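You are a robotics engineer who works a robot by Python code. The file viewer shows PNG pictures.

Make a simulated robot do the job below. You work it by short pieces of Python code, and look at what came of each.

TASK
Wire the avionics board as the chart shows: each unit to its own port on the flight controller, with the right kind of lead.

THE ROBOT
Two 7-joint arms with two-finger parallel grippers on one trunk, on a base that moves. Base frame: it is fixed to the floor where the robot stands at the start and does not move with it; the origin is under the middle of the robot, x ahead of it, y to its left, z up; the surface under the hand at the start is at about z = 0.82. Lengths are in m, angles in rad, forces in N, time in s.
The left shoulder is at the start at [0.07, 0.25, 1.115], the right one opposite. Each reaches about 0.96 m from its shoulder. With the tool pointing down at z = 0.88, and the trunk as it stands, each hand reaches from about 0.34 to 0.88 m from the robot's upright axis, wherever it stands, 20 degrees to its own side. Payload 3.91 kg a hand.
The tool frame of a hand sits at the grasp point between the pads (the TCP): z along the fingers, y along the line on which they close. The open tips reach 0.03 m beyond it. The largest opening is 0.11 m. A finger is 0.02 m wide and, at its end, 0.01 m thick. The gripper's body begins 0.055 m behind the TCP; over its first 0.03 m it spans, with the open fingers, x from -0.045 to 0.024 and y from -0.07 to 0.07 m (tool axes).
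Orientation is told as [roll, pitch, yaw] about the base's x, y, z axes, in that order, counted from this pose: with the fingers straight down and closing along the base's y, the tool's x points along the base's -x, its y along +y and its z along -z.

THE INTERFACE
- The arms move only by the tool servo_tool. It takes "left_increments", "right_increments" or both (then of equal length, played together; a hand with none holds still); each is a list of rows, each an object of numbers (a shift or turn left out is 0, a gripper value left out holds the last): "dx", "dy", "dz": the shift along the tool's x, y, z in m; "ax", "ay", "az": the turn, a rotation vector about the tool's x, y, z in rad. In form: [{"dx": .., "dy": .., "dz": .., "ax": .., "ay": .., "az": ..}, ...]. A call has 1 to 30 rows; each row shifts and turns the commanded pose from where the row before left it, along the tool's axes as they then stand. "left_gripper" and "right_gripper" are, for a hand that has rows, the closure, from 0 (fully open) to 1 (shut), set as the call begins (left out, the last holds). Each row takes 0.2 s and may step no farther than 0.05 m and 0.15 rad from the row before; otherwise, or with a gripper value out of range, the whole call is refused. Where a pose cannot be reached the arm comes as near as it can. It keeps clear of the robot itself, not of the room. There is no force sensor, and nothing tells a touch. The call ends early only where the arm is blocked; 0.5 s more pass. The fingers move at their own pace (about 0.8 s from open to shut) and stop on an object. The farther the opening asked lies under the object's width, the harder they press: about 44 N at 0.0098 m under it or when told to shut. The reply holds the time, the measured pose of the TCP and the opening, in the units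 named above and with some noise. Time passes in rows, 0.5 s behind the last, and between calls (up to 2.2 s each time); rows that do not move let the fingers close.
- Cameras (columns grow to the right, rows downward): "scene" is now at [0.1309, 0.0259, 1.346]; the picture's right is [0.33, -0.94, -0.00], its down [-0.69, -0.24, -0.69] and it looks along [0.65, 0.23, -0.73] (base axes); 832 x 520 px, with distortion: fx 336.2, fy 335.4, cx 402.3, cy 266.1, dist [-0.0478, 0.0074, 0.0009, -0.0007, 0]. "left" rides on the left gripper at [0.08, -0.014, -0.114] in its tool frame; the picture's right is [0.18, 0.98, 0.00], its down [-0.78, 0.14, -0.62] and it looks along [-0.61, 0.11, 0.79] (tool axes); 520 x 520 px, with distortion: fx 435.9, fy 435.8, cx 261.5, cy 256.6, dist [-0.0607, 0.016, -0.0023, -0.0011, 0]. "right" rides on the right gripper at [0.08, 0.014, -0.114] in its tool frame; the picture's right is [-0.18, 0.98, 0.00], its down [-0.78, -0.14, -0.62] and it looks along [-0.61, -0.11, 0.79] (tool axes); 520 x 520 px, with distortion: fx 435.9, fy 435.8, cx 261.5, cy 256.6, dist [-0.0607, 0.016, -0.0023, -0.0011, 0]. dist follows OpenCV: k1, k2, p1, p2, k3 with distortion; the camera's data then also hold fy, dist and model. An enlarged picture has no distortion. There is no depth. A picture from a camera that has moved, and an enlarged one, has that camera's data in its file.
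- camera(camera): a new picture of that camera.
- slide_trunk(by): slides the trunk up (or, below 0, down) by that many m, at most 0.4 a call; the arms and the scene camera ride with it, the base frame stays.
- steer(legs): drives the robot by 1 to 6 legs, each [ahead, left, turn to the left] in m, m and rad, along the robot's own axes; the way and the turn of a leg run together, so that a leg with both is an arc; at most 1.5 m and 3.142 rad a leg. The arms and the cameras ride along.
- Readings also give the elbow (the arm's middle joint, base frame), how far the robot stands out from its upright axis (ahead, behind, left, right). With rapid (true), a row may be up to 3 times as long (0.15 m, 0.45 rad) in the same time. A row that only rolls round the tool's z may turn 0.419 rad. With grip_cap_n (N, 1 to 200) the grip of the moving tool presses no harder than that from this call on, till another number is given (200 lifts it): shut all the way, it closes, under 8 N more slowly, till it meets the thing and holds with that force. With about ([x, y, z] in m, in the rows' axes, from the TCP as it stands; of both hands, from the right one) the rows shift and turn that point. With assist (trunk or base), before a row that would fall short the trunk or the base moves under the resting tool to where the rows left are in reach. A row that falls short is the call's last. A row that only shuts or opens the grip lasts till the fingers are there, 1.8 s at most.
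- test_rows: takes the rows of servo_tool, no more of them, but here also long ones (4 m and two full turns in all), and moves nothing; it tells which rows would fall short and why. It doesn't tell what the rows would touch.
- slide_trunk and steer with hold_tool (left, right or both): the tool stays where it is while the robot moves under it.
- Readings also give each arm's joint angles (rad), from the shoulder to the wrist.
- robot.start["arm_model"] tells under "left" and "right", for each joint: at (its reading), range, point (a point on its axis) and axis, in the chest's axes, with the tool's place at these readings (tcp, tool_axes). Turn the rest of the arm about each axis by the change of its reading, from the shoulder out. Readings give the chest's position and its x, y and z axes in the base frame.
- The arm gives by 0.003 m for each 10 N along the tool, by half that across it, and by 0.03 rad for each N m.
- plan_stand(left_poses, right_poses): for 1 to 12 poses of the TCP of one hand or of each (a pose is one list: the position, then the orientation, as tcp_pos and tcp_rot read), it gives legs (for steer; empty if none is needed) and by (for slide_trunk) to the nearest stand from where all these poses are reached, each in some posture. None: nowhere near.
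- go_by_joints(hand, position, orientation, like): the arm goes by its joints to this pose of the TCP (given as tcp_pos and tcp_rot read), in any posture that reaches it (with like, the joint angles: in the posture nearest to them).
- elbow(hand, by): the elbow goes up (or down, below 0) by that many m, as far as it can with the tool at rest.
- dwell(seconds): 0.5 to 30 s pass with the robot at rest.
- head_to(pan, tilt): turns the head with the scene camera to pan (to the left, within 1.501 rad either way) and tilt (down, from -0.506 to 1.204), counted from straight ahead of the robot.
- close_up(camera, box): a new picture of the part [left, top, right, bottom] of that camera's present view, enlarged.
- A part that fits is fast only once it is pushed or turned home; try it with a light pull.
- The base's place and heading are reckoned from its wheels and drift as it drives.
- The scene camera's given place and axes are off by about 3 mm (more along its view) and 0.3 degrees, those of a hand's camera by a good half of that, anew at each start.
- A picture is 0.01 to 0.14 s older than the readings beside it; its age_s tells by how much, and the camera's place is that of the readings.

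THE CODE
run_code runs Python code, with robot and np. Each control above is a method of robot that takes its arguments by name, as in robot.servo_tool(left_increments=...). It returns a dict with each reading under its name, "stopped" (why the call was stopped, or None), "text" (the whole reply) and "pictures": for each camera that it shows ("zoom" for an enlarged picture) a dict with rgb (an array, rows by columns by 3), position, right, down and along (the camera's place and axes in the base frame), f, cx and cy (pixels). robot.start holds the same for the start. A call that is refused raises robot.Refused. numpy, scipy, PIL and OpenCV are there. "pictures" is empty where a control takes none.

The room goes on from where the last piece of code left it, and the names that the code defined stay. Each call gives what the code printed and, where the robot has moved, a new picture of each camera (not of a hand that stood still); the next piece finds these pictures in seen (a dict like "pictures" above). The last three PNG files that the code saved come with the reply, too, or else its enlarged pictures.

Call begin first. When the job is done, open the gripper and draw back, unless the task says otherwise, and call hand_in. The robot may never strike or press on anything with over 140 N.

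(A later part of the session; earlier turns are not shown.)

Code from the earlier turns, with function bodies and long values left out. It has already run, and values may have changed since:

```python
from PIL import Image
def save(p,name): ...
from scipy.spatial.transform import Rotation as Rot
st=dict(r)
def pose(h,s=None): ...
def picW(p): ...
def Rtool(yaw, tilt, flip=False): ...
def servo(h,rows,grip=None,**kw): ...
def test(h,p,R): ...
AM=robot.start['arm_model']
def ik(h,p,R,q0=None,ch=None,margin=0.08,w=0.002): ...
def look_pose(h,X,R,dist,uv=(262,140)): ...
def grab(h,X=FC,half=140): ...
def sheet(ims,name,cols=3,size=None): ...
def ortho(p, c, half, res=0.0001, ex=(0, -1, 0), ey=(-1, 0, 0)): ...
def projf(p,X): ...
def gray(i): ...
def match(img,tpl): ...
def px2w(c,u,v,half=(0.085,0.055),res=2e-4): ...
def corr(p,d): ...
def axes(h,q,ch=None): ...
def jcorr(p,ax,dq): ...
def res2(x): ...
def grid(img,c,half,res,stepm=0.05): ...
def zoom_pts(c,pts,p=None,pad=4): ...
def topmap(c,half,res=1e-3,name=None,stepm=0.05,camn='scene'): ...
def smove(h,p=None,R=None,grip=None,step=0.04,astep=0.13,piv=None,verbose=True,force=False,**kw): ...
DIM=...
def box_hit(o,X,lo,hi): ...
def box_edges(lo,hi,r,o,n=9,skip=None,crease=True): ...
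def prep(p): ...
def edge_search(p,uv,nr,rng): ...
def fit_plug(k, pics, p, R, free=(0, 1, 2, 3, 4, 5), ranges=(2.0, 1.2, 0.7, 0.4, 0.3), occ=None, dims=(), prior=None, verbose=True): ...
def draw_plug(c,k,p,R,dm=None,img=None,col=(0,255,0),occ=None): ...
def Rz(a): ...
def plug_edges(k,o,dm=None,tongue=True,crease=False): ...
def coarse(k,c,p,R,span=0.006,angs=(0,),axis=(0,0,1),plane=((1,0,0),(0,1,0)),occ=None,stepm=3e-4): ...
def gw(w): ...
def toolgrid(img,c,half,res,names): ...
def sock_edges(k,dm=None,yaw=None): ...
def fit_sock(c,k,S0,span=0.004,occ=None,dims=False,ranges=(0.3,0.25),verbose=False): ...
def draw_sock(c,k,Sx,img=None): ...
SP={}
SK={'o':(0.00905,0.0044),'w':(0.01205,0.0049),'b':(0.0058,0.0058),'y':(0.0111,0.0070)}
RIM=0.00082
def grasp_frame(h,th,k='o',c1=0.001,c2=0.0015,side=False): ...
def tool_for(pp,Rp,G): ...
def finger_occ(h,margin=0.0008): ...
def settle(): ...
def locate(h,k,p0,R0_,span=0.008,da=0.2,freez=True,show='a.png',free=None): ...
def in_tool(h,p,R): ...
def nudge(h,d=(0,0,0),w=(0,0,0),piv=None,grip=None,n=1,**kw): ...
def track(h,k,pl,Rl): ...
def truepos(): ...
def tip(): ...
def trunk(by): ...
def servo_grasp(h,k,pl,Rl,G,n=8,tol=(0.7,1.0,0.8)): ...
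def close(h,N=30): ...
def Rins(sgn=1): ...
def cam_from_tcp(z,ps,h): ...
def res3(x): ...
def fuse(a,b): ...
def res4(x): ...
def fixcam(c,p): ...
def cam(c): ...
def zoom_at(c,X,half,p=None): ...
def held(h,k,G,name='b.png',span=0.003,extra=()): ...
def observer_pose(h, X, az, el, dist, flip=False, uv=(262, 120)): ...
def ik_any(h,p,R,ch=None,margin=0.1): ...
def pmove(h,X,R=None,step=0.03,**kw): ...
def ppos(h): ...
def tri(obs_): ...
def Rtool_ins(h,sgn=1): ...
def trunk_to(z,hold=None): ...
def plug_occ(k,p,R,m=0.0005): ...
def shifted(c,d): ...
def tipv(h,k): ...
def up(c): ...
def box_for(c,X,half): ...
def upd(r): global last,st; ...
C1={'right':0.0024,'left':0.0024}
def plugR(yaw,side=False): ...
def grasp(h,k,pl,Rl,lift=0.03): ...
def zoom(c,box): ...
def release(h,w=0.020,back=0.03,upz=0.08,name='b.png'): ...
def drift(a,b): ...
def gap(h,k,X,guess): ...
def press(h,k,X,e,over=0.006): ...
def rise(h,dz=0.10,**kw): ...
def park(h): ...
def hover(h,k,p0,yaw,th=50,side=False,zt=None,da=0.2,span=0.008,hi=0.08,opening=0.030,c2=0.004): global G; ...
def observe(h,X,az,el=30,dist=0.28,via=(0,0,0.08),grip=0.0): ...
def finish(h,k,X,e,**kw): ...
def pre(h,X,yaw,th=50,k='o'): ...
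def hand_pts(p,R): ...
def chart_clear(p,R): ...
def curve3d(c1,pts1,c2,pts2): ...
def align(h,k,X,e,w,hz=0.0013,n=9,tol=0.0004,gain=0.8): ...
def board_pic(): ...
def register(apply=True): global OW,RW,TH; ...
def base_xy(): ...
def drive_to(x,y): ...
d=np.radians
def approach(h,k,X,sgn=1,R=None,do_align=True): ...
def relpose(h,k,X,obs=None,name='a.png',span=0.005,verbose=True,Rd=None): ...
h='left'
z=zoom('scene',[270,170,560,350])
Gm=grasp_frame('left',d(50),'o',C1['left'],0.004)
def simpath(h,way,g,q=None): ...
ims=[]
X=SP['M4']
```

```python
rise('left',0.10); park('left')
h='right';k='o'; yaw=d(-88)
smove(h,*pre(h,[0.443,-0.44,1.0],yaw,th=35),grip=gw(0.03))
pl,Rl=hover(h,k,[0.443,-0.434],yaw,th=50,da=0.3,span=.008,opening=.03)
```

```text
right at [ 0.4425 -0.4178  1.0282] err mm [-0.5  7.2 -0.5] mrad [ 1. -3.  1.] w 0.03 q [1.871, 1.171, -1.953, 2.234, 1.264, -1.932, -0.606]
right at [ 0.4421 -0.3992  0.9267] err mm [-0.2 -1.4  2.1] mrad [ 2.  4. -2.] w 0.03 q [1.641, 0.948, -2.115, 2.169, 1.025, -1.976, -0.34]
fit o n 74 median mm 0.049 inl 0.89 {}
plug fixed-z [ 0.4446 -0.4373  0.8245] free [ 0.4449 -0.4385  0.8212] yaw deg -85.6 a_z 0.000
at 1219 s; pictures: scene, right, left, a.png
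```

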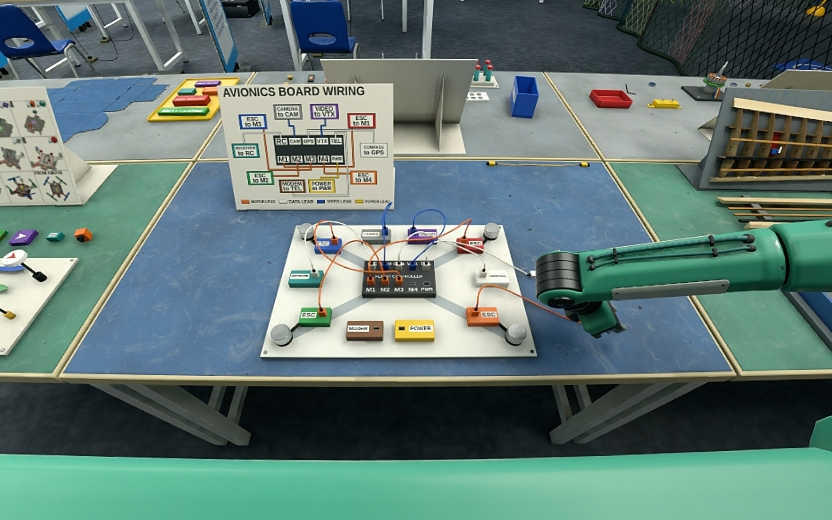

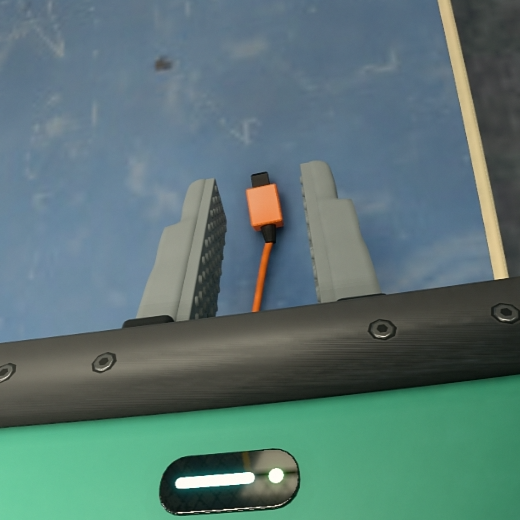

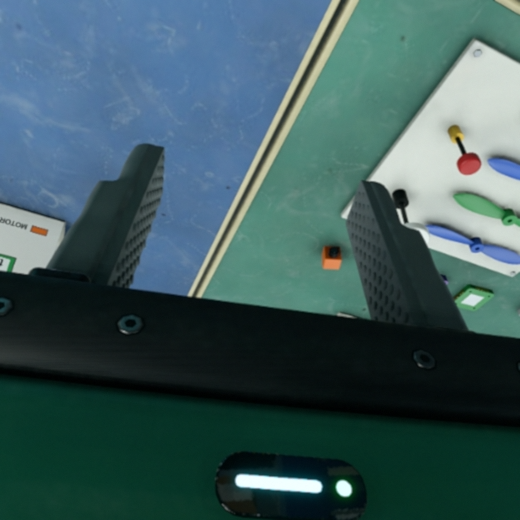

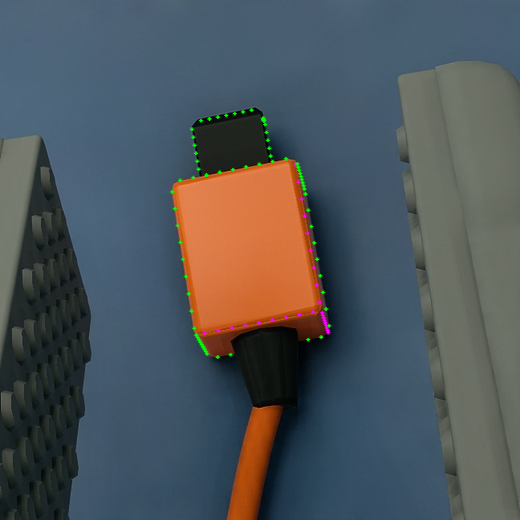

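```python
pl=np.array([0.4447,-0.4378,0.8232])
grasp(h,k,pl,Rl,lift=0.04)
print(ppos(h))
pmove(h,[0.45,-0.38,0.96],Rtool(d(75),d(-15)),step=0.025)
pmove(h,[0.44,-0.27,1.05],Rtool(d(45),d(10)),step=0.025)
```

```text
grasp err a,side,z mm [ 2.8 -0.1 -7.1] mrad [-6.  4. -4.]
 grasp err a,side,z mm [-0.7  0.1 -0.3] mrad [-6.  3. -3.]
fit o n 38 median mm 0.007 inl 1.00 {}
held: in tool [ 0.0022 -0.0001  0.0408] slip mm (a,w,t) [-0.72  0.08 -0.2 ] turn deg [ 0. -2. -0.] width 0.0129
[ 0.446  -0.4376  0.8634]
right at [ 0.452  -0.3688  0.9966] err mm [1.2 1.1 2.3] mrad [-2. -3.  0.] w 0.0129 q [1.758, 1.171, -1.841, 2.152, 1.491, -1.693, -0.344]
right at [ 0.4363 -0.2729  1.0915] err mm [ 0.1 -0.5 -0.9] mrad [ 4.  6. -1.] w 0.0129 q [1.852, 1.192, -1.634, 2.293, 1.717, -1.484, 0.316]
at 1227 s; pictures: scene, right, a.png, b.png
```

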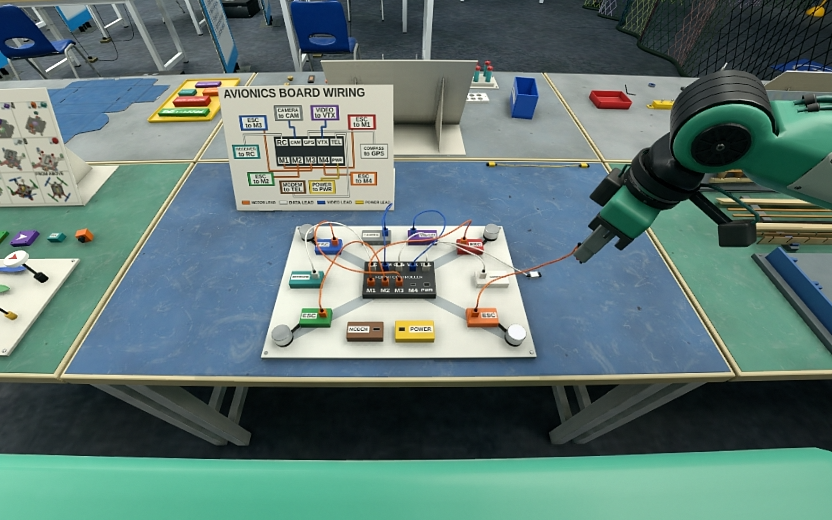

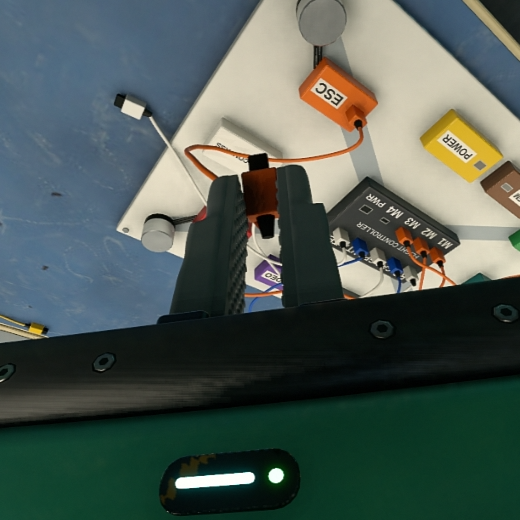

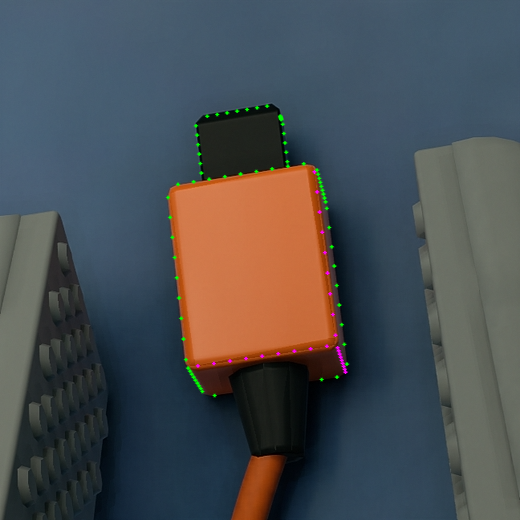

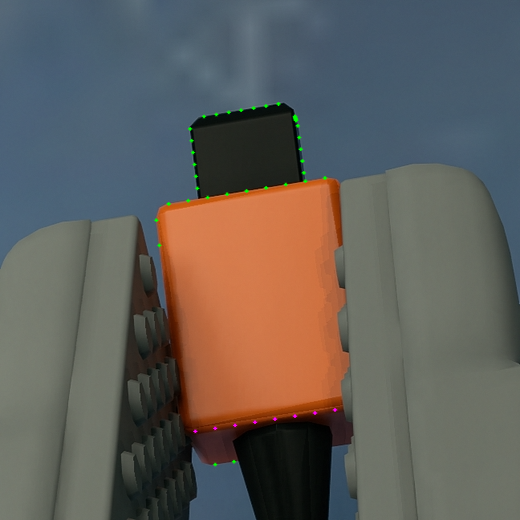

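```python
X=SP['M4']
pmove(h,[0.44,-0.15,1.11],Rtool(d(0),d(10)),step=0.025)
a=up(cam('right'))
pmove(h,[0.49,-0.03,1.05],Rtool(d(-20),d(28)),step=0.025)
b=up(cam('right'))
pmove(h,X+[-0.01,0,0.09],Rtool_ins(h),step=0.02)
sheet([a,b],'b.png')
observe('left',X,57,el=39,dist=.32,via=(0,0.04,0.08),grip=gw(0.07))
Image.fromarray(up(zoom_at('left',X+[0,0,0.04],140))).save('a.png')
```

```text
right at [ 0.4369 -0.1519  1.1524] err mm [-1.8  2.  -1.8] mrad [-1. -4.  4.] w 0.0129 q [2.026, 0.771, -1.634, 2.229, 1.812, -1.553, 1.449]
right at [ 0.475  -0.0217  1.0866] err mm [-1.2 -2.3  0.5] mrad [-3.  1. -4.] w 0.0129 q [1.974, 0.297, -1.782, 2.115, 1.438, -1.555, 2.14]
right at [ 0.5024 -0.0303  0.9706] err mm [1.8 0.6 1.2] mrad [ 1.  1. -1.] w 0.0129 q [1.833, 0.286, -2.079, 2.203, 0.813, -1.391, 2.117]
left at [0.5999 0.0743 0.993 ] err mm [ 1.5  0.7 -0.2] mrad [ 5.  3. -1.] w 0.0696 q [1.588, 0.565, -1.695, 1.517, 2.112, -1.274, -1.302]
at 1239 s; pictures: scene, right, left, b.png, a.png
```

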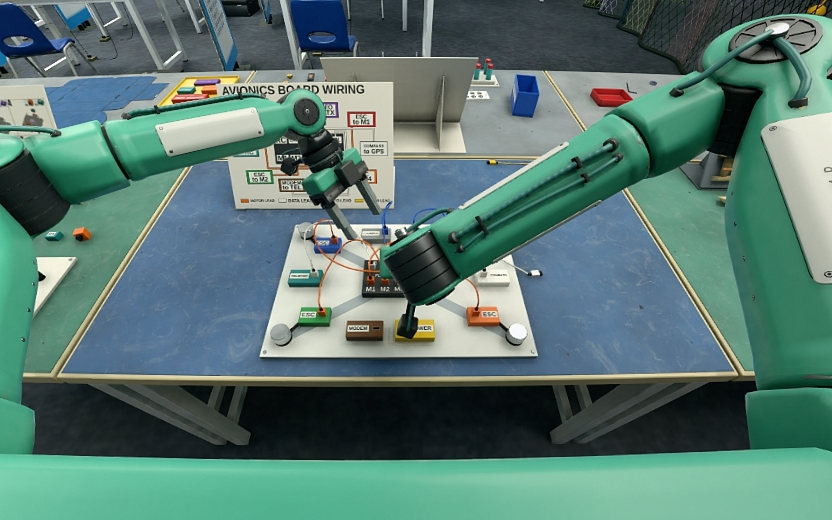

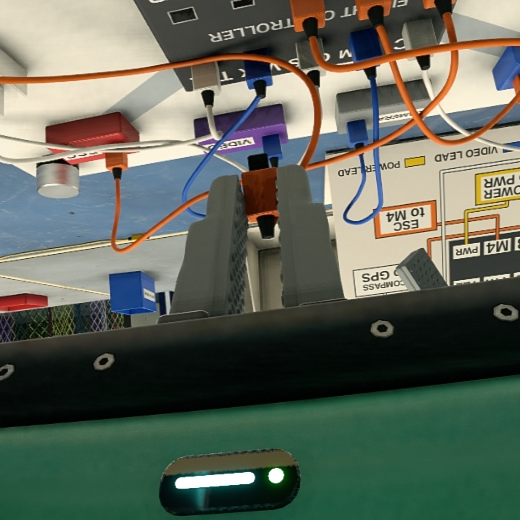

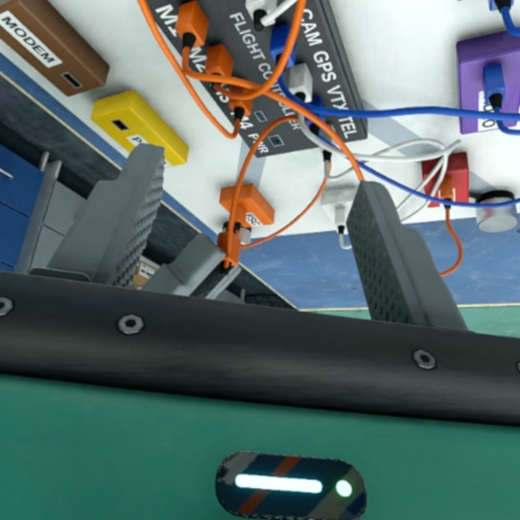

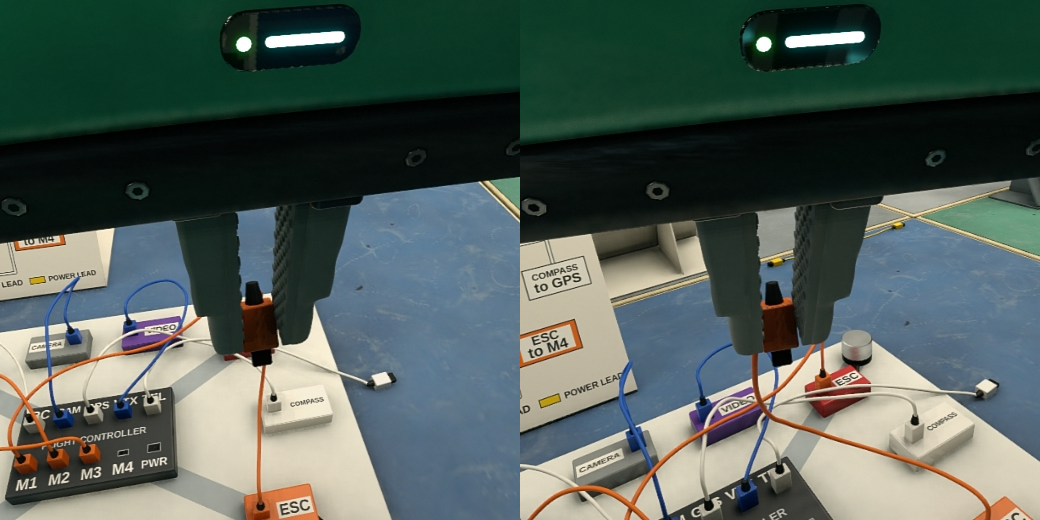

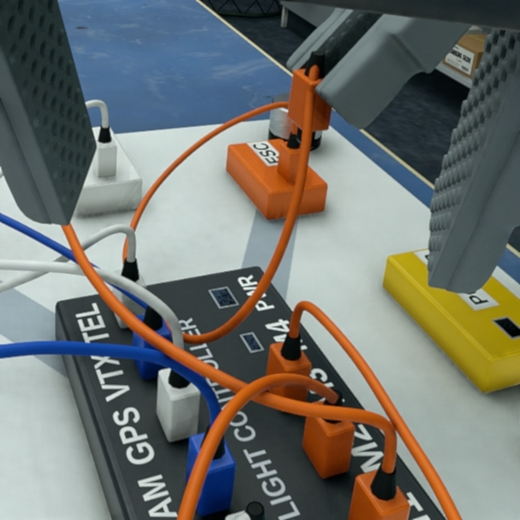

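```python
pmove(h,[0.52,-0.07,1.09],Rtool(d(-15),d(35)),step=0.02)
a=up(cam('right'))
pmove(h,[0.52,-0.11,1.04],Rtool(d(-25),d(38)),step=0.02)
pmove(h,[0.52,-0.10,0.97],Rtool(d(-25),d(40)),step=0.02)
b=up(cam('right'))
sheet([a,b],'b.png')
Image.fromarray(up(zoom_at('left',X+[0,-0.06,0.04],200))).save('a.png')
```

```text
right at [ 0.499  -0.065   1.1267] err mm [ 0.1  0.7 -2. ] mrad [2. 6. 4.] w 0.0129 q [2.086, 0.414, -1.822, 2.175, 1.368, -1.529, 2.002]
right at [ 0.4987 -0.1005  1.0731] err mm [0.2 0.5 0.4] mrad [-3. -6. -5.] w 0.0129 q [2.016, 0.421, -1.932, 2.22, 1.251, -1.578, 2.213]
right at [ 0.4991 -0.0884  1.0025] err mm [-1.3 -1.2  0.2] mrad [ 4.  5. -2.] w 0.0129 q [1.897, 0.328, -2.037, 2.203, 1.079, -1.58, 2.349]
at 1245 s; pictures: scene, right, b.png, a.png
```

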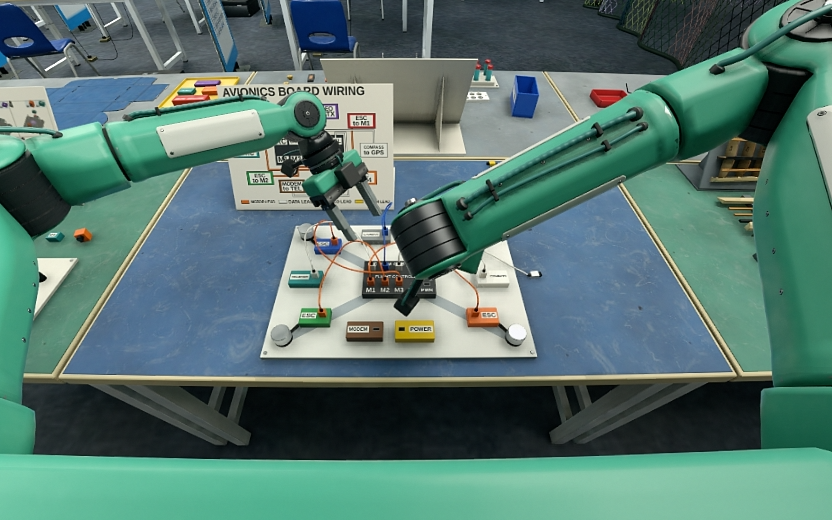

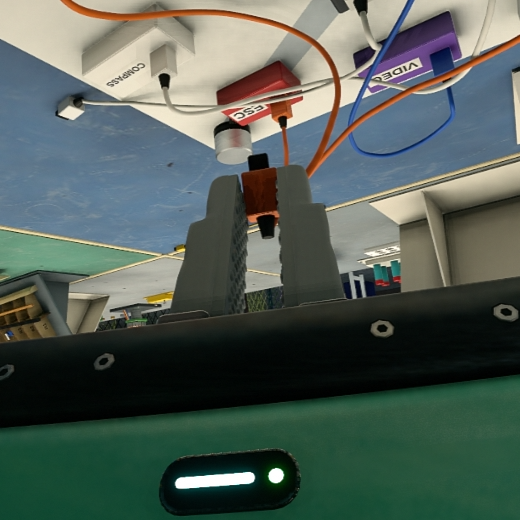

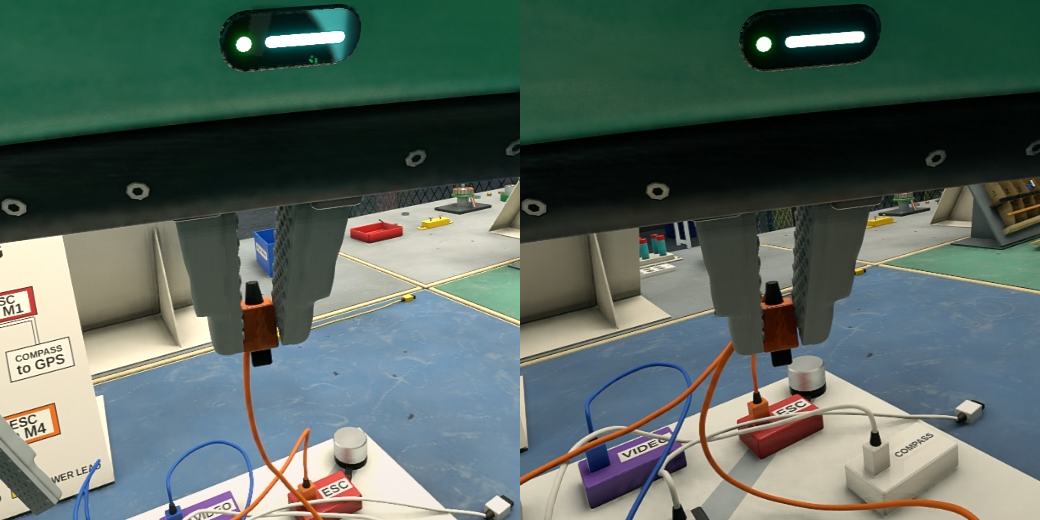

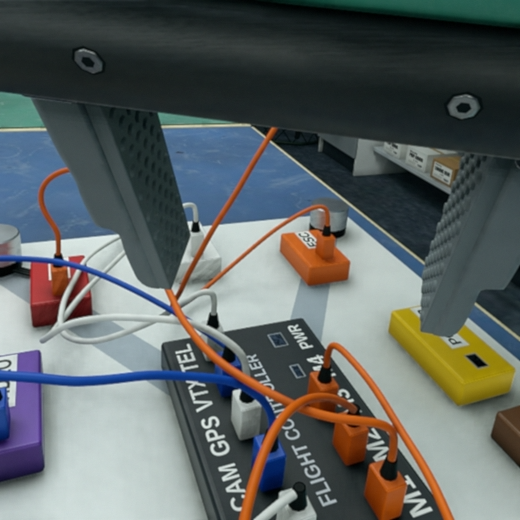

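```python
pmove(h,[0.52,-0.085,0.915],Rtool(d(-12),d(42)),step=0.015)
pmove(h,X+[-0.006,0,0.045],Rtool_ins(h),step=0.015)
Image.fromarray(up(zoom_at('left',X+[0,-0.02,0.03],140))).save('a.png')
```

```text
right at [ 0.492  -0.0793  0.9456] err mm [ 2.9 -0.2  1.2] mrad [-4. -0.  4.] w 0.0129 q [1.819, 0.309, -2.161, 2.238, 0.82, -1.473, 2.311]
right at [ 0.5096 -0.0293  0.9275] err mm [-1.3 -0.4 -0.7] mrad [-2. -2.  0.] w 0.0129 q [1.794, 0.236, -2.171, 2.149, 0.74, -1.339, 2.185]
at 1248 s; pictures: scene, right, a.png
```

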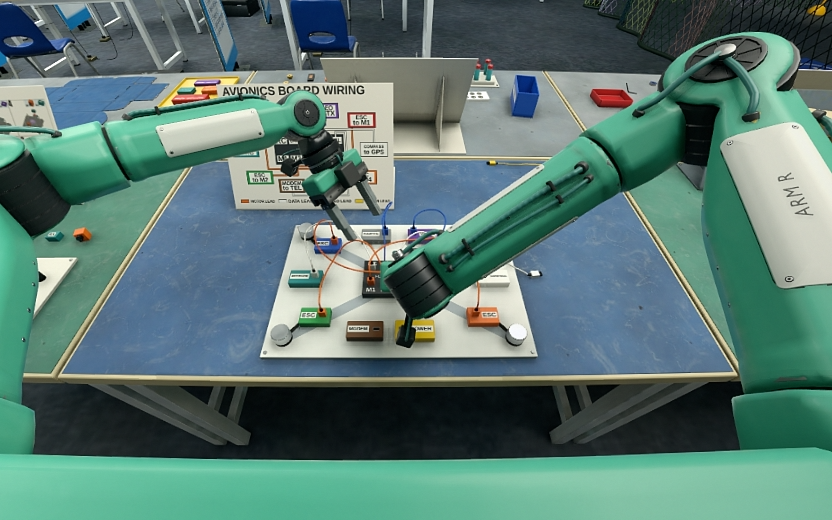

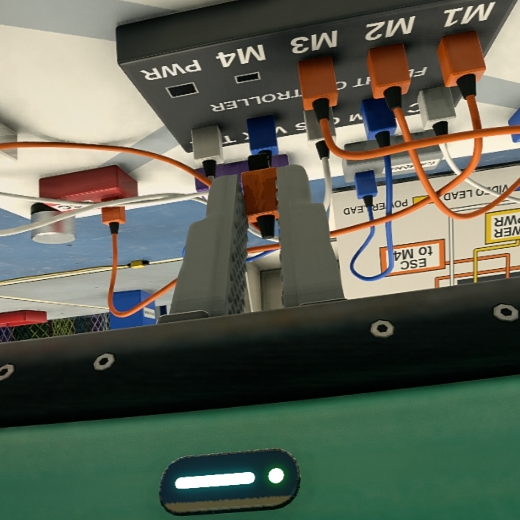

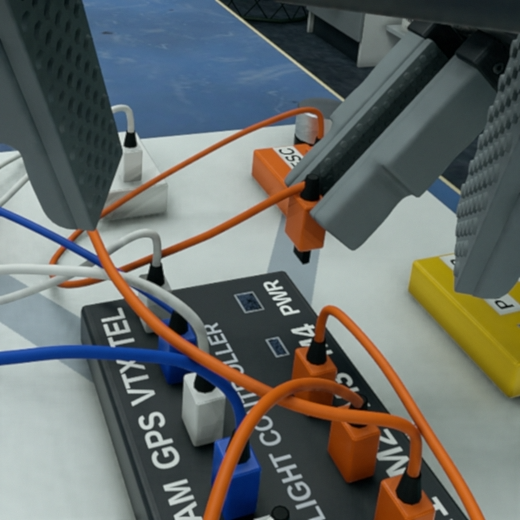

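```python
e,w=approach(h,k,X)
```

```text
right at [ 0.5154 -0.0305  0.8992] err mm [-1.1  0.8 -1.4] mrad [-3. -3.  1.] w 0.0129 q [1.737, 0.222, -2.211, 2.105, 0.674, -1.323, 2.204]
fit o n 37 median mm 0.007 inl 1.00 {}
held: in tool [ 0.0024 -0.0001  0.0404] slip mm (a,w,t) [-0.19  0.04  0.43] turn deg [-0.  -0.5  0. ] width 0.0129
 tip-socket mm [-0.63 -0.97  8.11] own view only [-0.33 -1.01  7.93] tilt deg [ 0.1 -2.1 -0.1]
cmd [ 0.28  0.44 -4.08] tip-socket mm [-0.29  0.58  3.86] own view only [0.18 0.5  3.59] tilt deg [-0.4 -0.2  0. ]
cmd [ 0.13 -0.26 -1.53] tip-socket mm [-1.12  0.07  2.24] own view only [ 0.15 -0.06  1.93] tilt deg [-0.4  4.5 -0.1]
cmd [ 0.51 -0.03 -0.47] tip-socket mm [0.56 0.29 1.09] own view only [0.69 0.26 0.95] tilt deg [-0.6  0.6 -0.5]
cmd [-0.25 -0.13  0.1 ] tip-socket mm [-0.59 -0.01  1.06] own view only [ 0.2  -0.11  0.63] tilt deg [-0.7  1.8 -0.9]
cmd [0.27 0.   0.12] tip-socket mm [-0.52 -0.14  1.05] own view only [ 0.33 -0.23  0.61] tilt deg [-1.1  2.1 -0.1]
at 1251 s; pictures: scene, right, b.png, a.png
```

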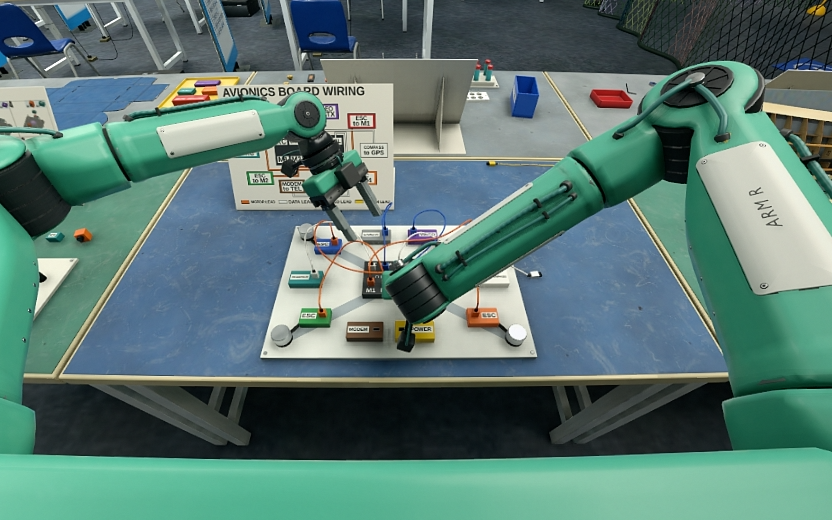

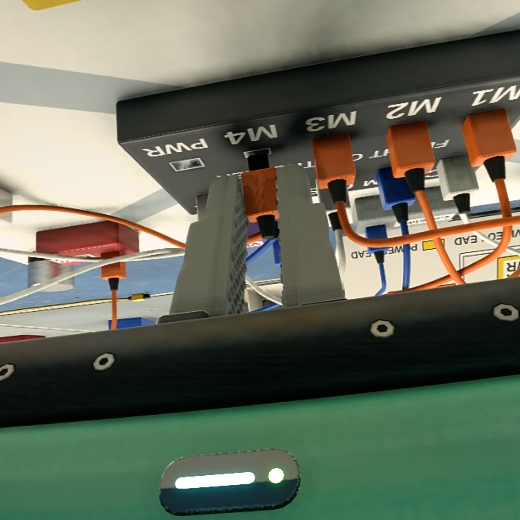

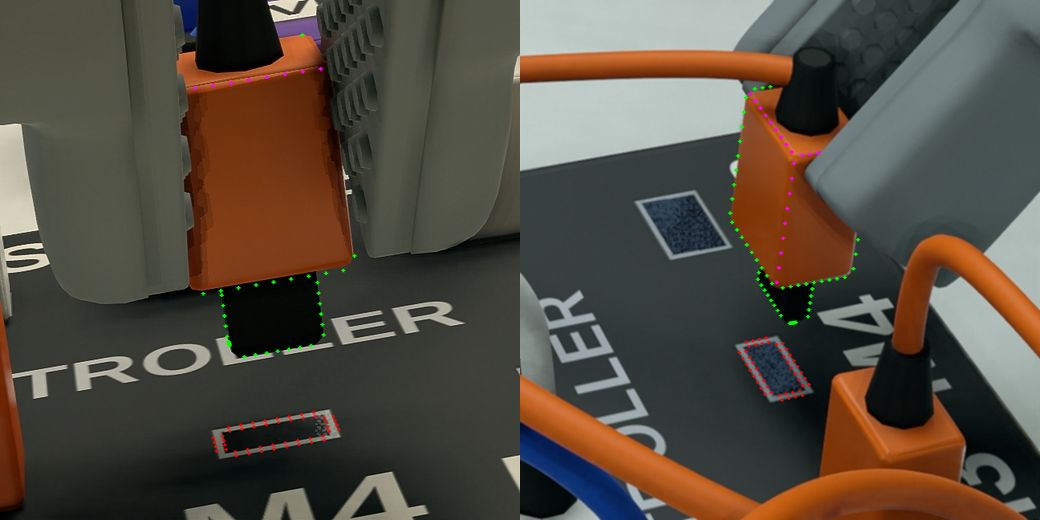

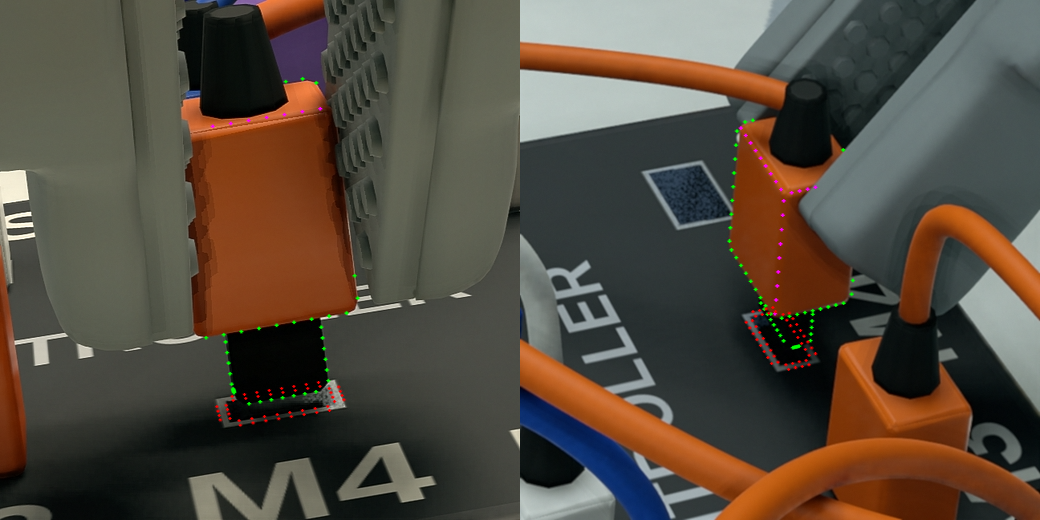

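```python
e,w=relpose(h,k,X,span=0.003)
ok=finish(h,k,X,e,w=0.018)
```

```text
tip-socket mm [-0.54 -0.13  1.05] own view only [ 0.33 -0.23  0.61] tilt deg [-1.   2.2 -0.1]
gap mm 5.92
gap mm -0.22
gap mm -0.18 overtravel 0.0080
light pull: gap mm -0.25
ok True
released gap -0.11
at 1257 s; pictures: scene, right, a.png, b.png
```

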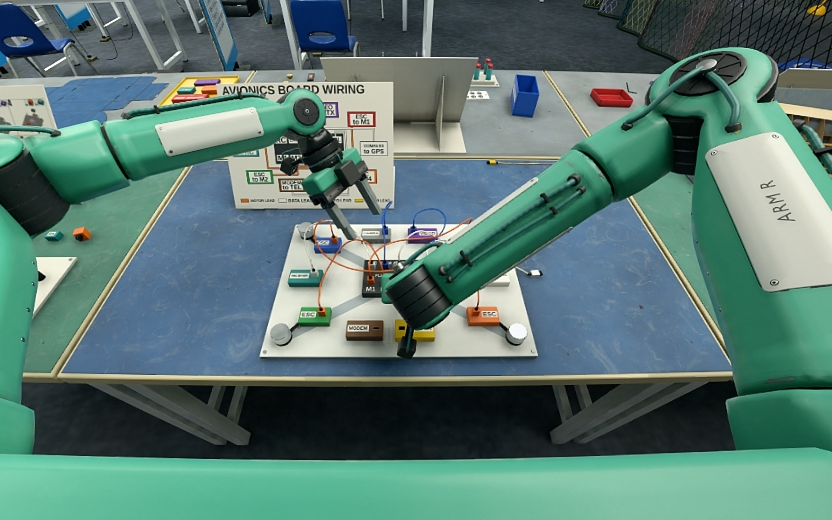

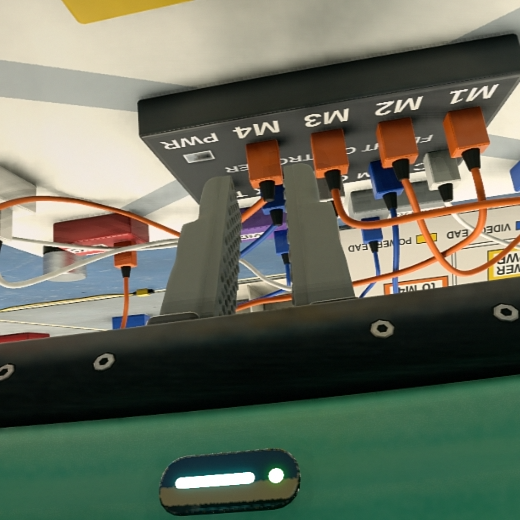

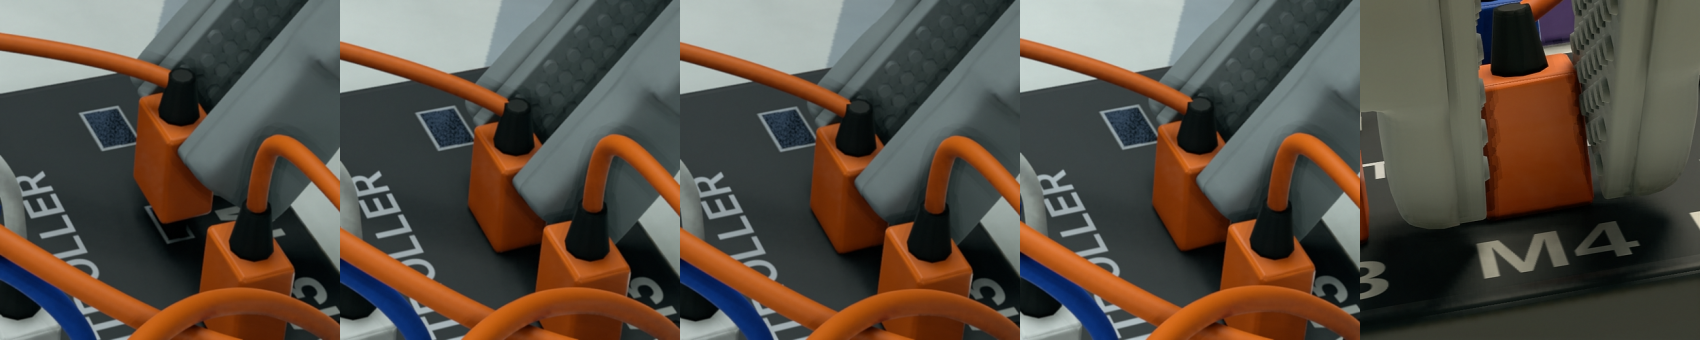

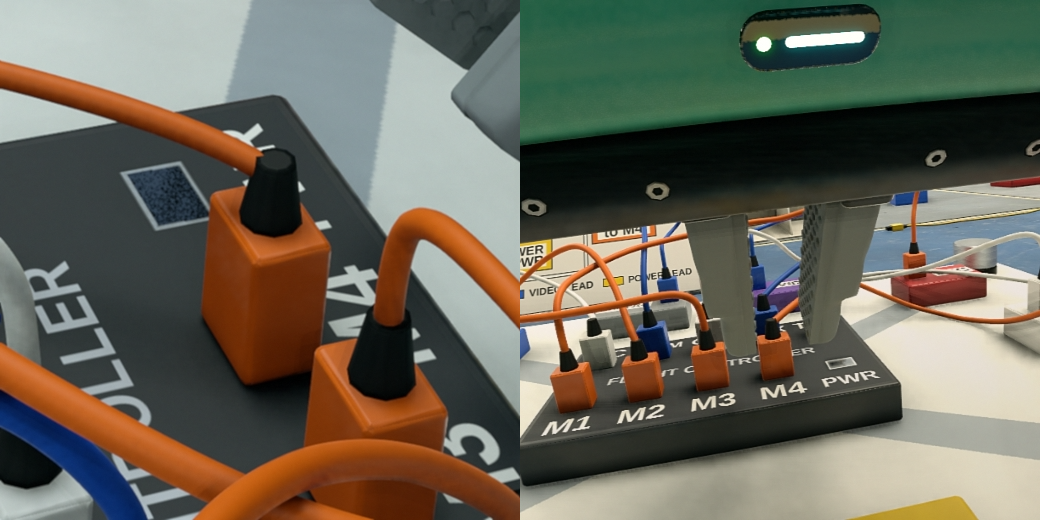

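```python
servo(h,[dict(dz=-0.015)]*2)
rise('right',0.12); park('right')
observe('left',SP['PWR'],70,el=50,dist=.30,via=(0,0,0.02),grip=gw(0.07))
print(SK,RIM)
c=zoom_at('left',SP['PWR'],30)
rise('left',0.10); park('left')
z=zoom('scene',[330,170,600,370]); save(z,'z.png')
save(c,'a.png')
topmap([0.99,-0.43,0.8245],(0.22,0.08),0.0005,'t.png')
```

```text
left at [0.5616 0.0181 0.9958] err mm [ 0.8 -2.3  2.9] mrad [ 1. -0. -1.] w 0.0696 q [1.705, 0.475, -1.805, 1.702, 1.909, -1.131, -0.787]
{'o': (0.00905, 0.004), 'w': (0.01205, 0.0049), 'b': (0.0058, 0.0058), 'y': (0.0111, 0.007)} 0.00082
at 1271 s; pictures: scene, right, left, z.png, a.png, t.png
```

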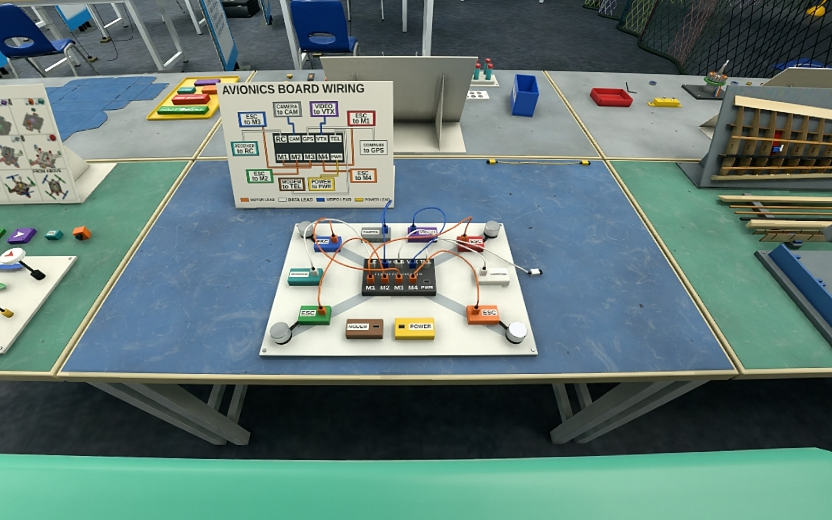

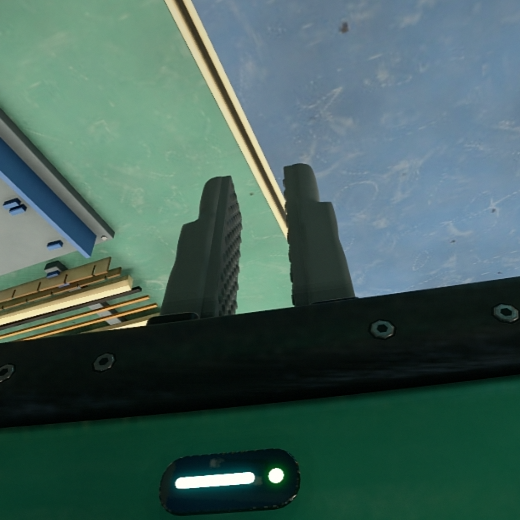

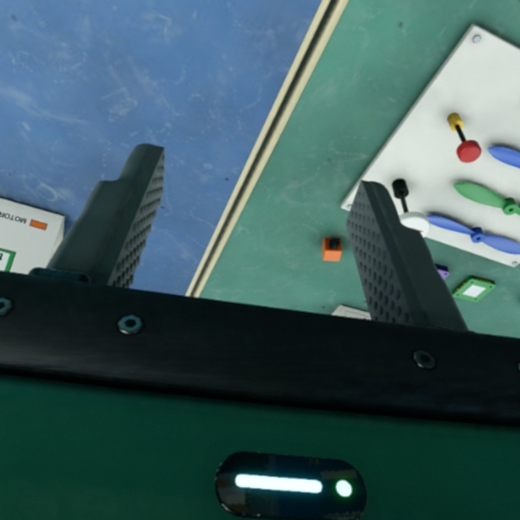

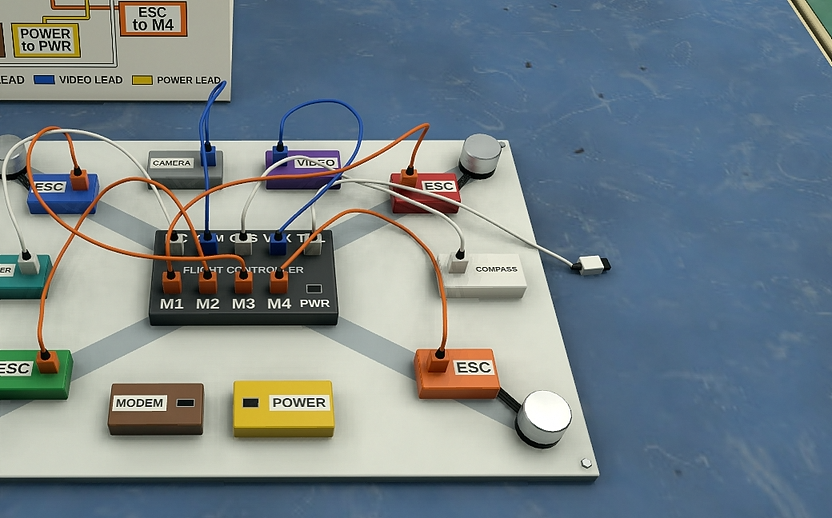

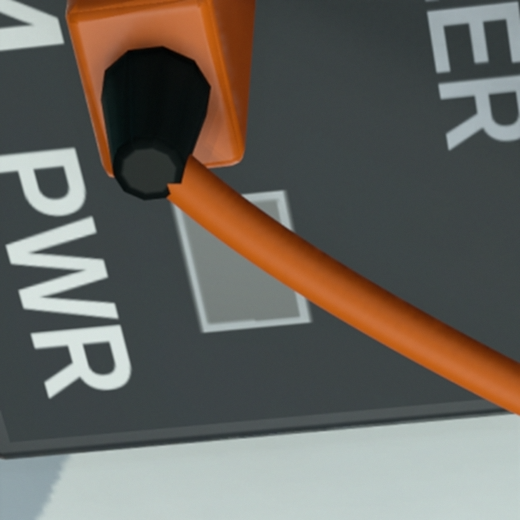

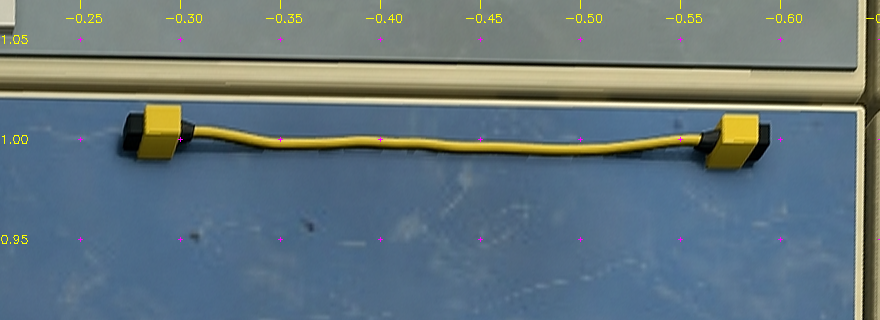

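```python
drive_to(0.22,-0.12)
h='right';k='y'
for P_,y_ in (([1.0,-0.279,0.8255],90),([0.996,-0.585,0.8255],-90)):
    p,R=pre(h,P_,d(y_),th=50,k='y'); print(P_,test(h,p,R)[:300])
topmap([0.99,-0.43,0.8245],(0.22,0.08),0.0005,'t.png')
```

```text
base [ 0.2155 -0.1215 -0.0083]
[1.0, -0.279, 0.8255] every row is in reach
[0.996, -0.585, 0.8255] every row is in reach
at 1273 s; pictures: scene, right, left, t.png
```

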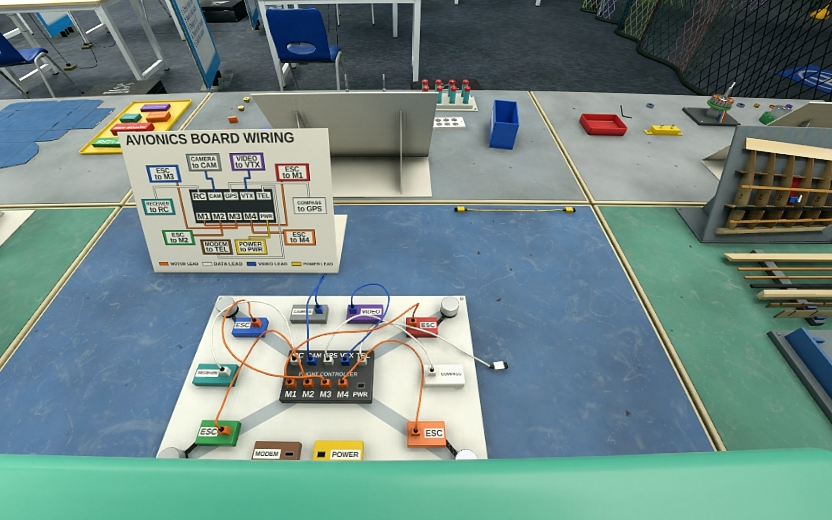

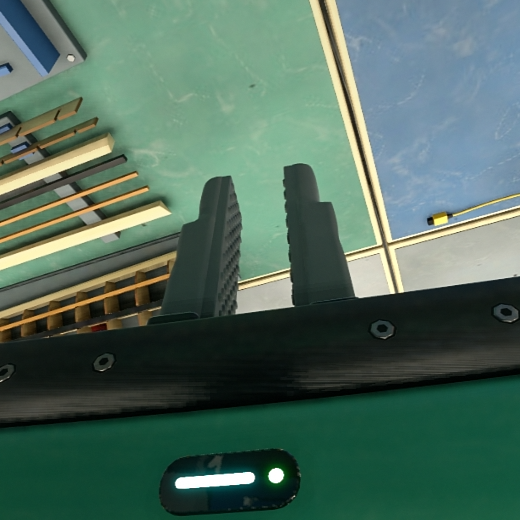

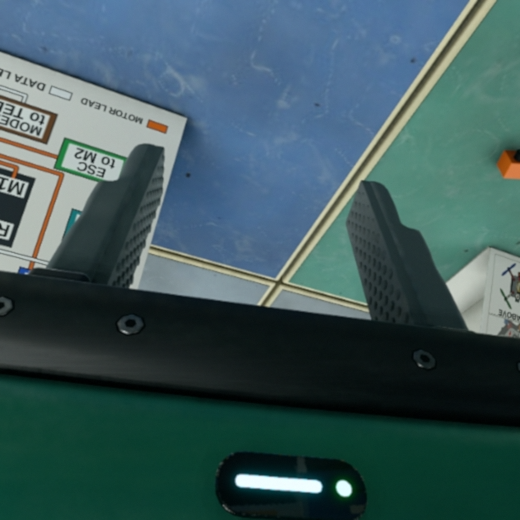

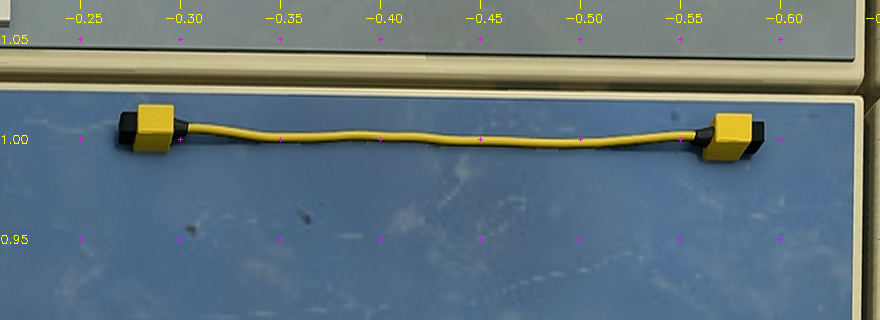

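```python
yaw=d(-90)
smove(h,*pre(h,[0.93,-0.57,1.03],yaw,th=35,k='y'),grip=gw(0.034))
G=grasp_frame(h,d(50),k,C1[h],0.004); pl=np.array([0.999,-0.582,0.8255]); Rl=plugR(yaw)
smove(h,*tool_for(pl+[0,0,0.08],Rl,G))
smove(h,*tool_for(pl+[0,0,0.035],Rl,G))
pl,Rl=locate(h,k,pl,Rl,span=0.008,da=0.2)
z=zoom_at(h,pl-Rl[:,0]*0.006,62); occ=finger_occ(h)
p2,R2,dm=fit_plug(k,[z],pl,Rl,free=(0,1,2,5),ranges=(1.2,.8,.5,.3),occ=occ,dims=('W','T','tw','tt','tl'))
print(p2,dm); save(z,'b.png')
```

```text
right at [ 0.9345 -0.5411  1.0571] err mm [-4.5  0.5 -0.4] mrad [ 2. -2. -0.] w 0.0338 q [1.925, 0.599, -2.19, 1.246, 1.461, -1.607, -1.014]
right at [ 0.9965 -0.5475  0.9314] err mm [ 2.5 -1.1 -2.6] mrad [-1.  1.  0.] w 0.0338 q [1.592, 0.358, -2.178, 0.798, 1.223, -1.548, -1.051]
right at [ 0.9992 -0.5477  0.8838] err mm [-0.2 -0.9  0. ] mrad [-1.  1.  0.] w 0.0338 q [1.499, 0.319, -2.164, 0.698, 1.201, -1.496, -1.052]
fit y n 50 median mm 0.089 inl 0.70 {}
plug fixed-z [ 1.0032 -0.5828  0.8255] free [ 1.0032 -0.5829  0.8254] yaw deg -86.7 a_z 0.000
fit y n 74 median mm 0.007 inl 1.00 {'W': np.float64(14.2), 'T': np.float64(10.74), 'tw': np.float64(10.18), 'tt': np.float64(6.72), 'tl': np.float64(8.32)}
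[ 1.0041 -0.5848  0.8201] {'L': 0.018, 'W': np.float64(0.0141994650788535), 'T': np.float64(0.01073614869625879), 'tl': np.float64(0.00832369675443856), 'tw': np.float64(0.010184390237172545), 'tt': np.float64(0.0067176634816954505)}
at 1280 s; pictures: scene, right, a.png, b.png
```

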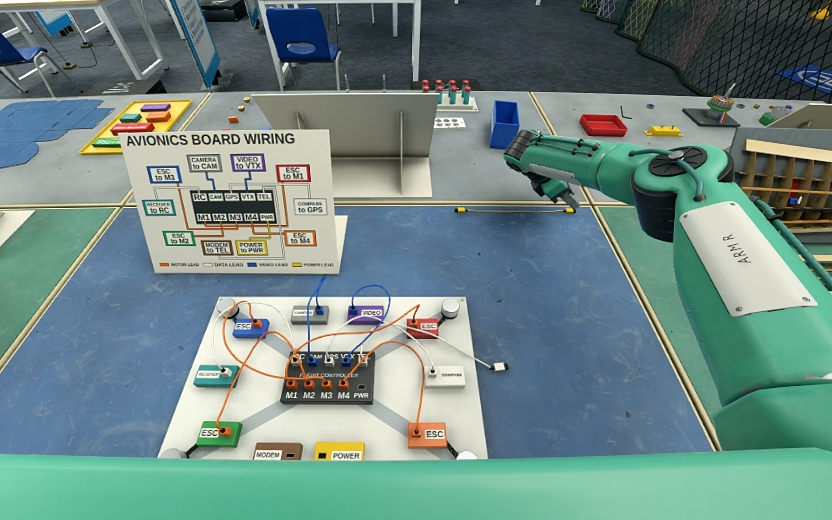

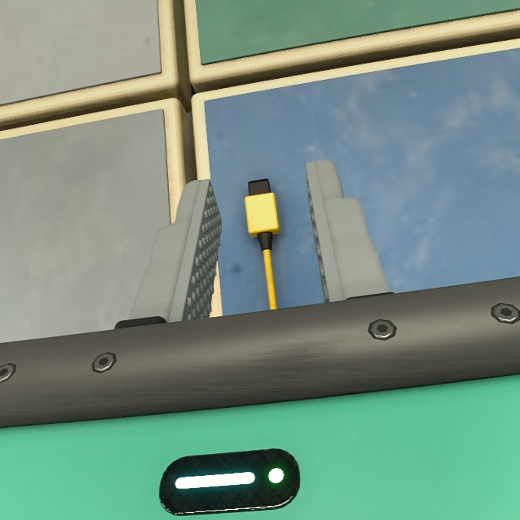

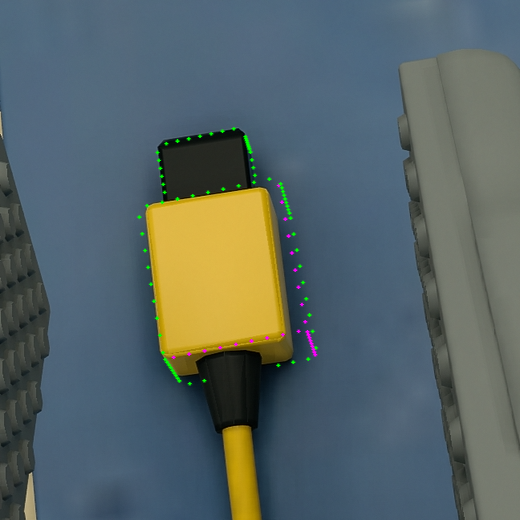

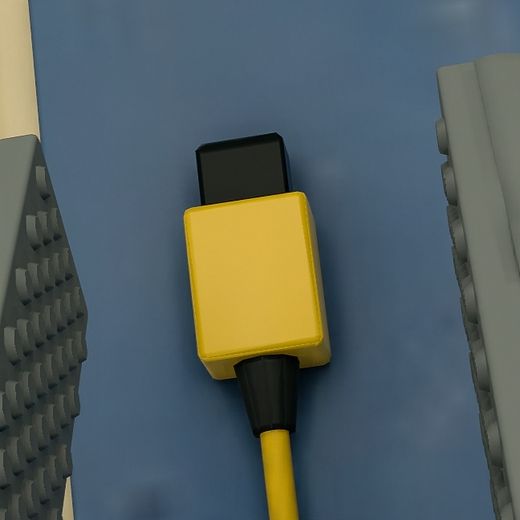

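```python
DIM['y']=dict(L=0.018,W=0.014,T=0.010,tl=0.008,tw=0.010,tt=0.006)
G=grasp_frame(h,d(50),k,C1[h],0.004)
pl=np.array([1.0035,-0.583,0.8245])
smove(h,*tool_for(pl+[0,0,0.026],Rl,G),grip=gw(0.028))
pl,Rl=locate(h,k,pl,Rl,span=0.004,da=0.1)
```

```text
right at [ 1.0021 -0.5506  0.8744] err mm [-0.5  0.9  0.4] mrad [1. 1. 4.] w 0.0278 q [1.494, 0.332, -2.169, 0.719, 1.176, -1.452, -1.068]
fit y n 74 median mm 0.028 inl 1.00 {}
plug fixed-z [ 1.0037 -0.5834  0.8245] free [ 1.0039 -0.584   0.8229] yaw deg -90.3 a_z 0.000
at 1281 s; pictures: scene, right, a.png
```

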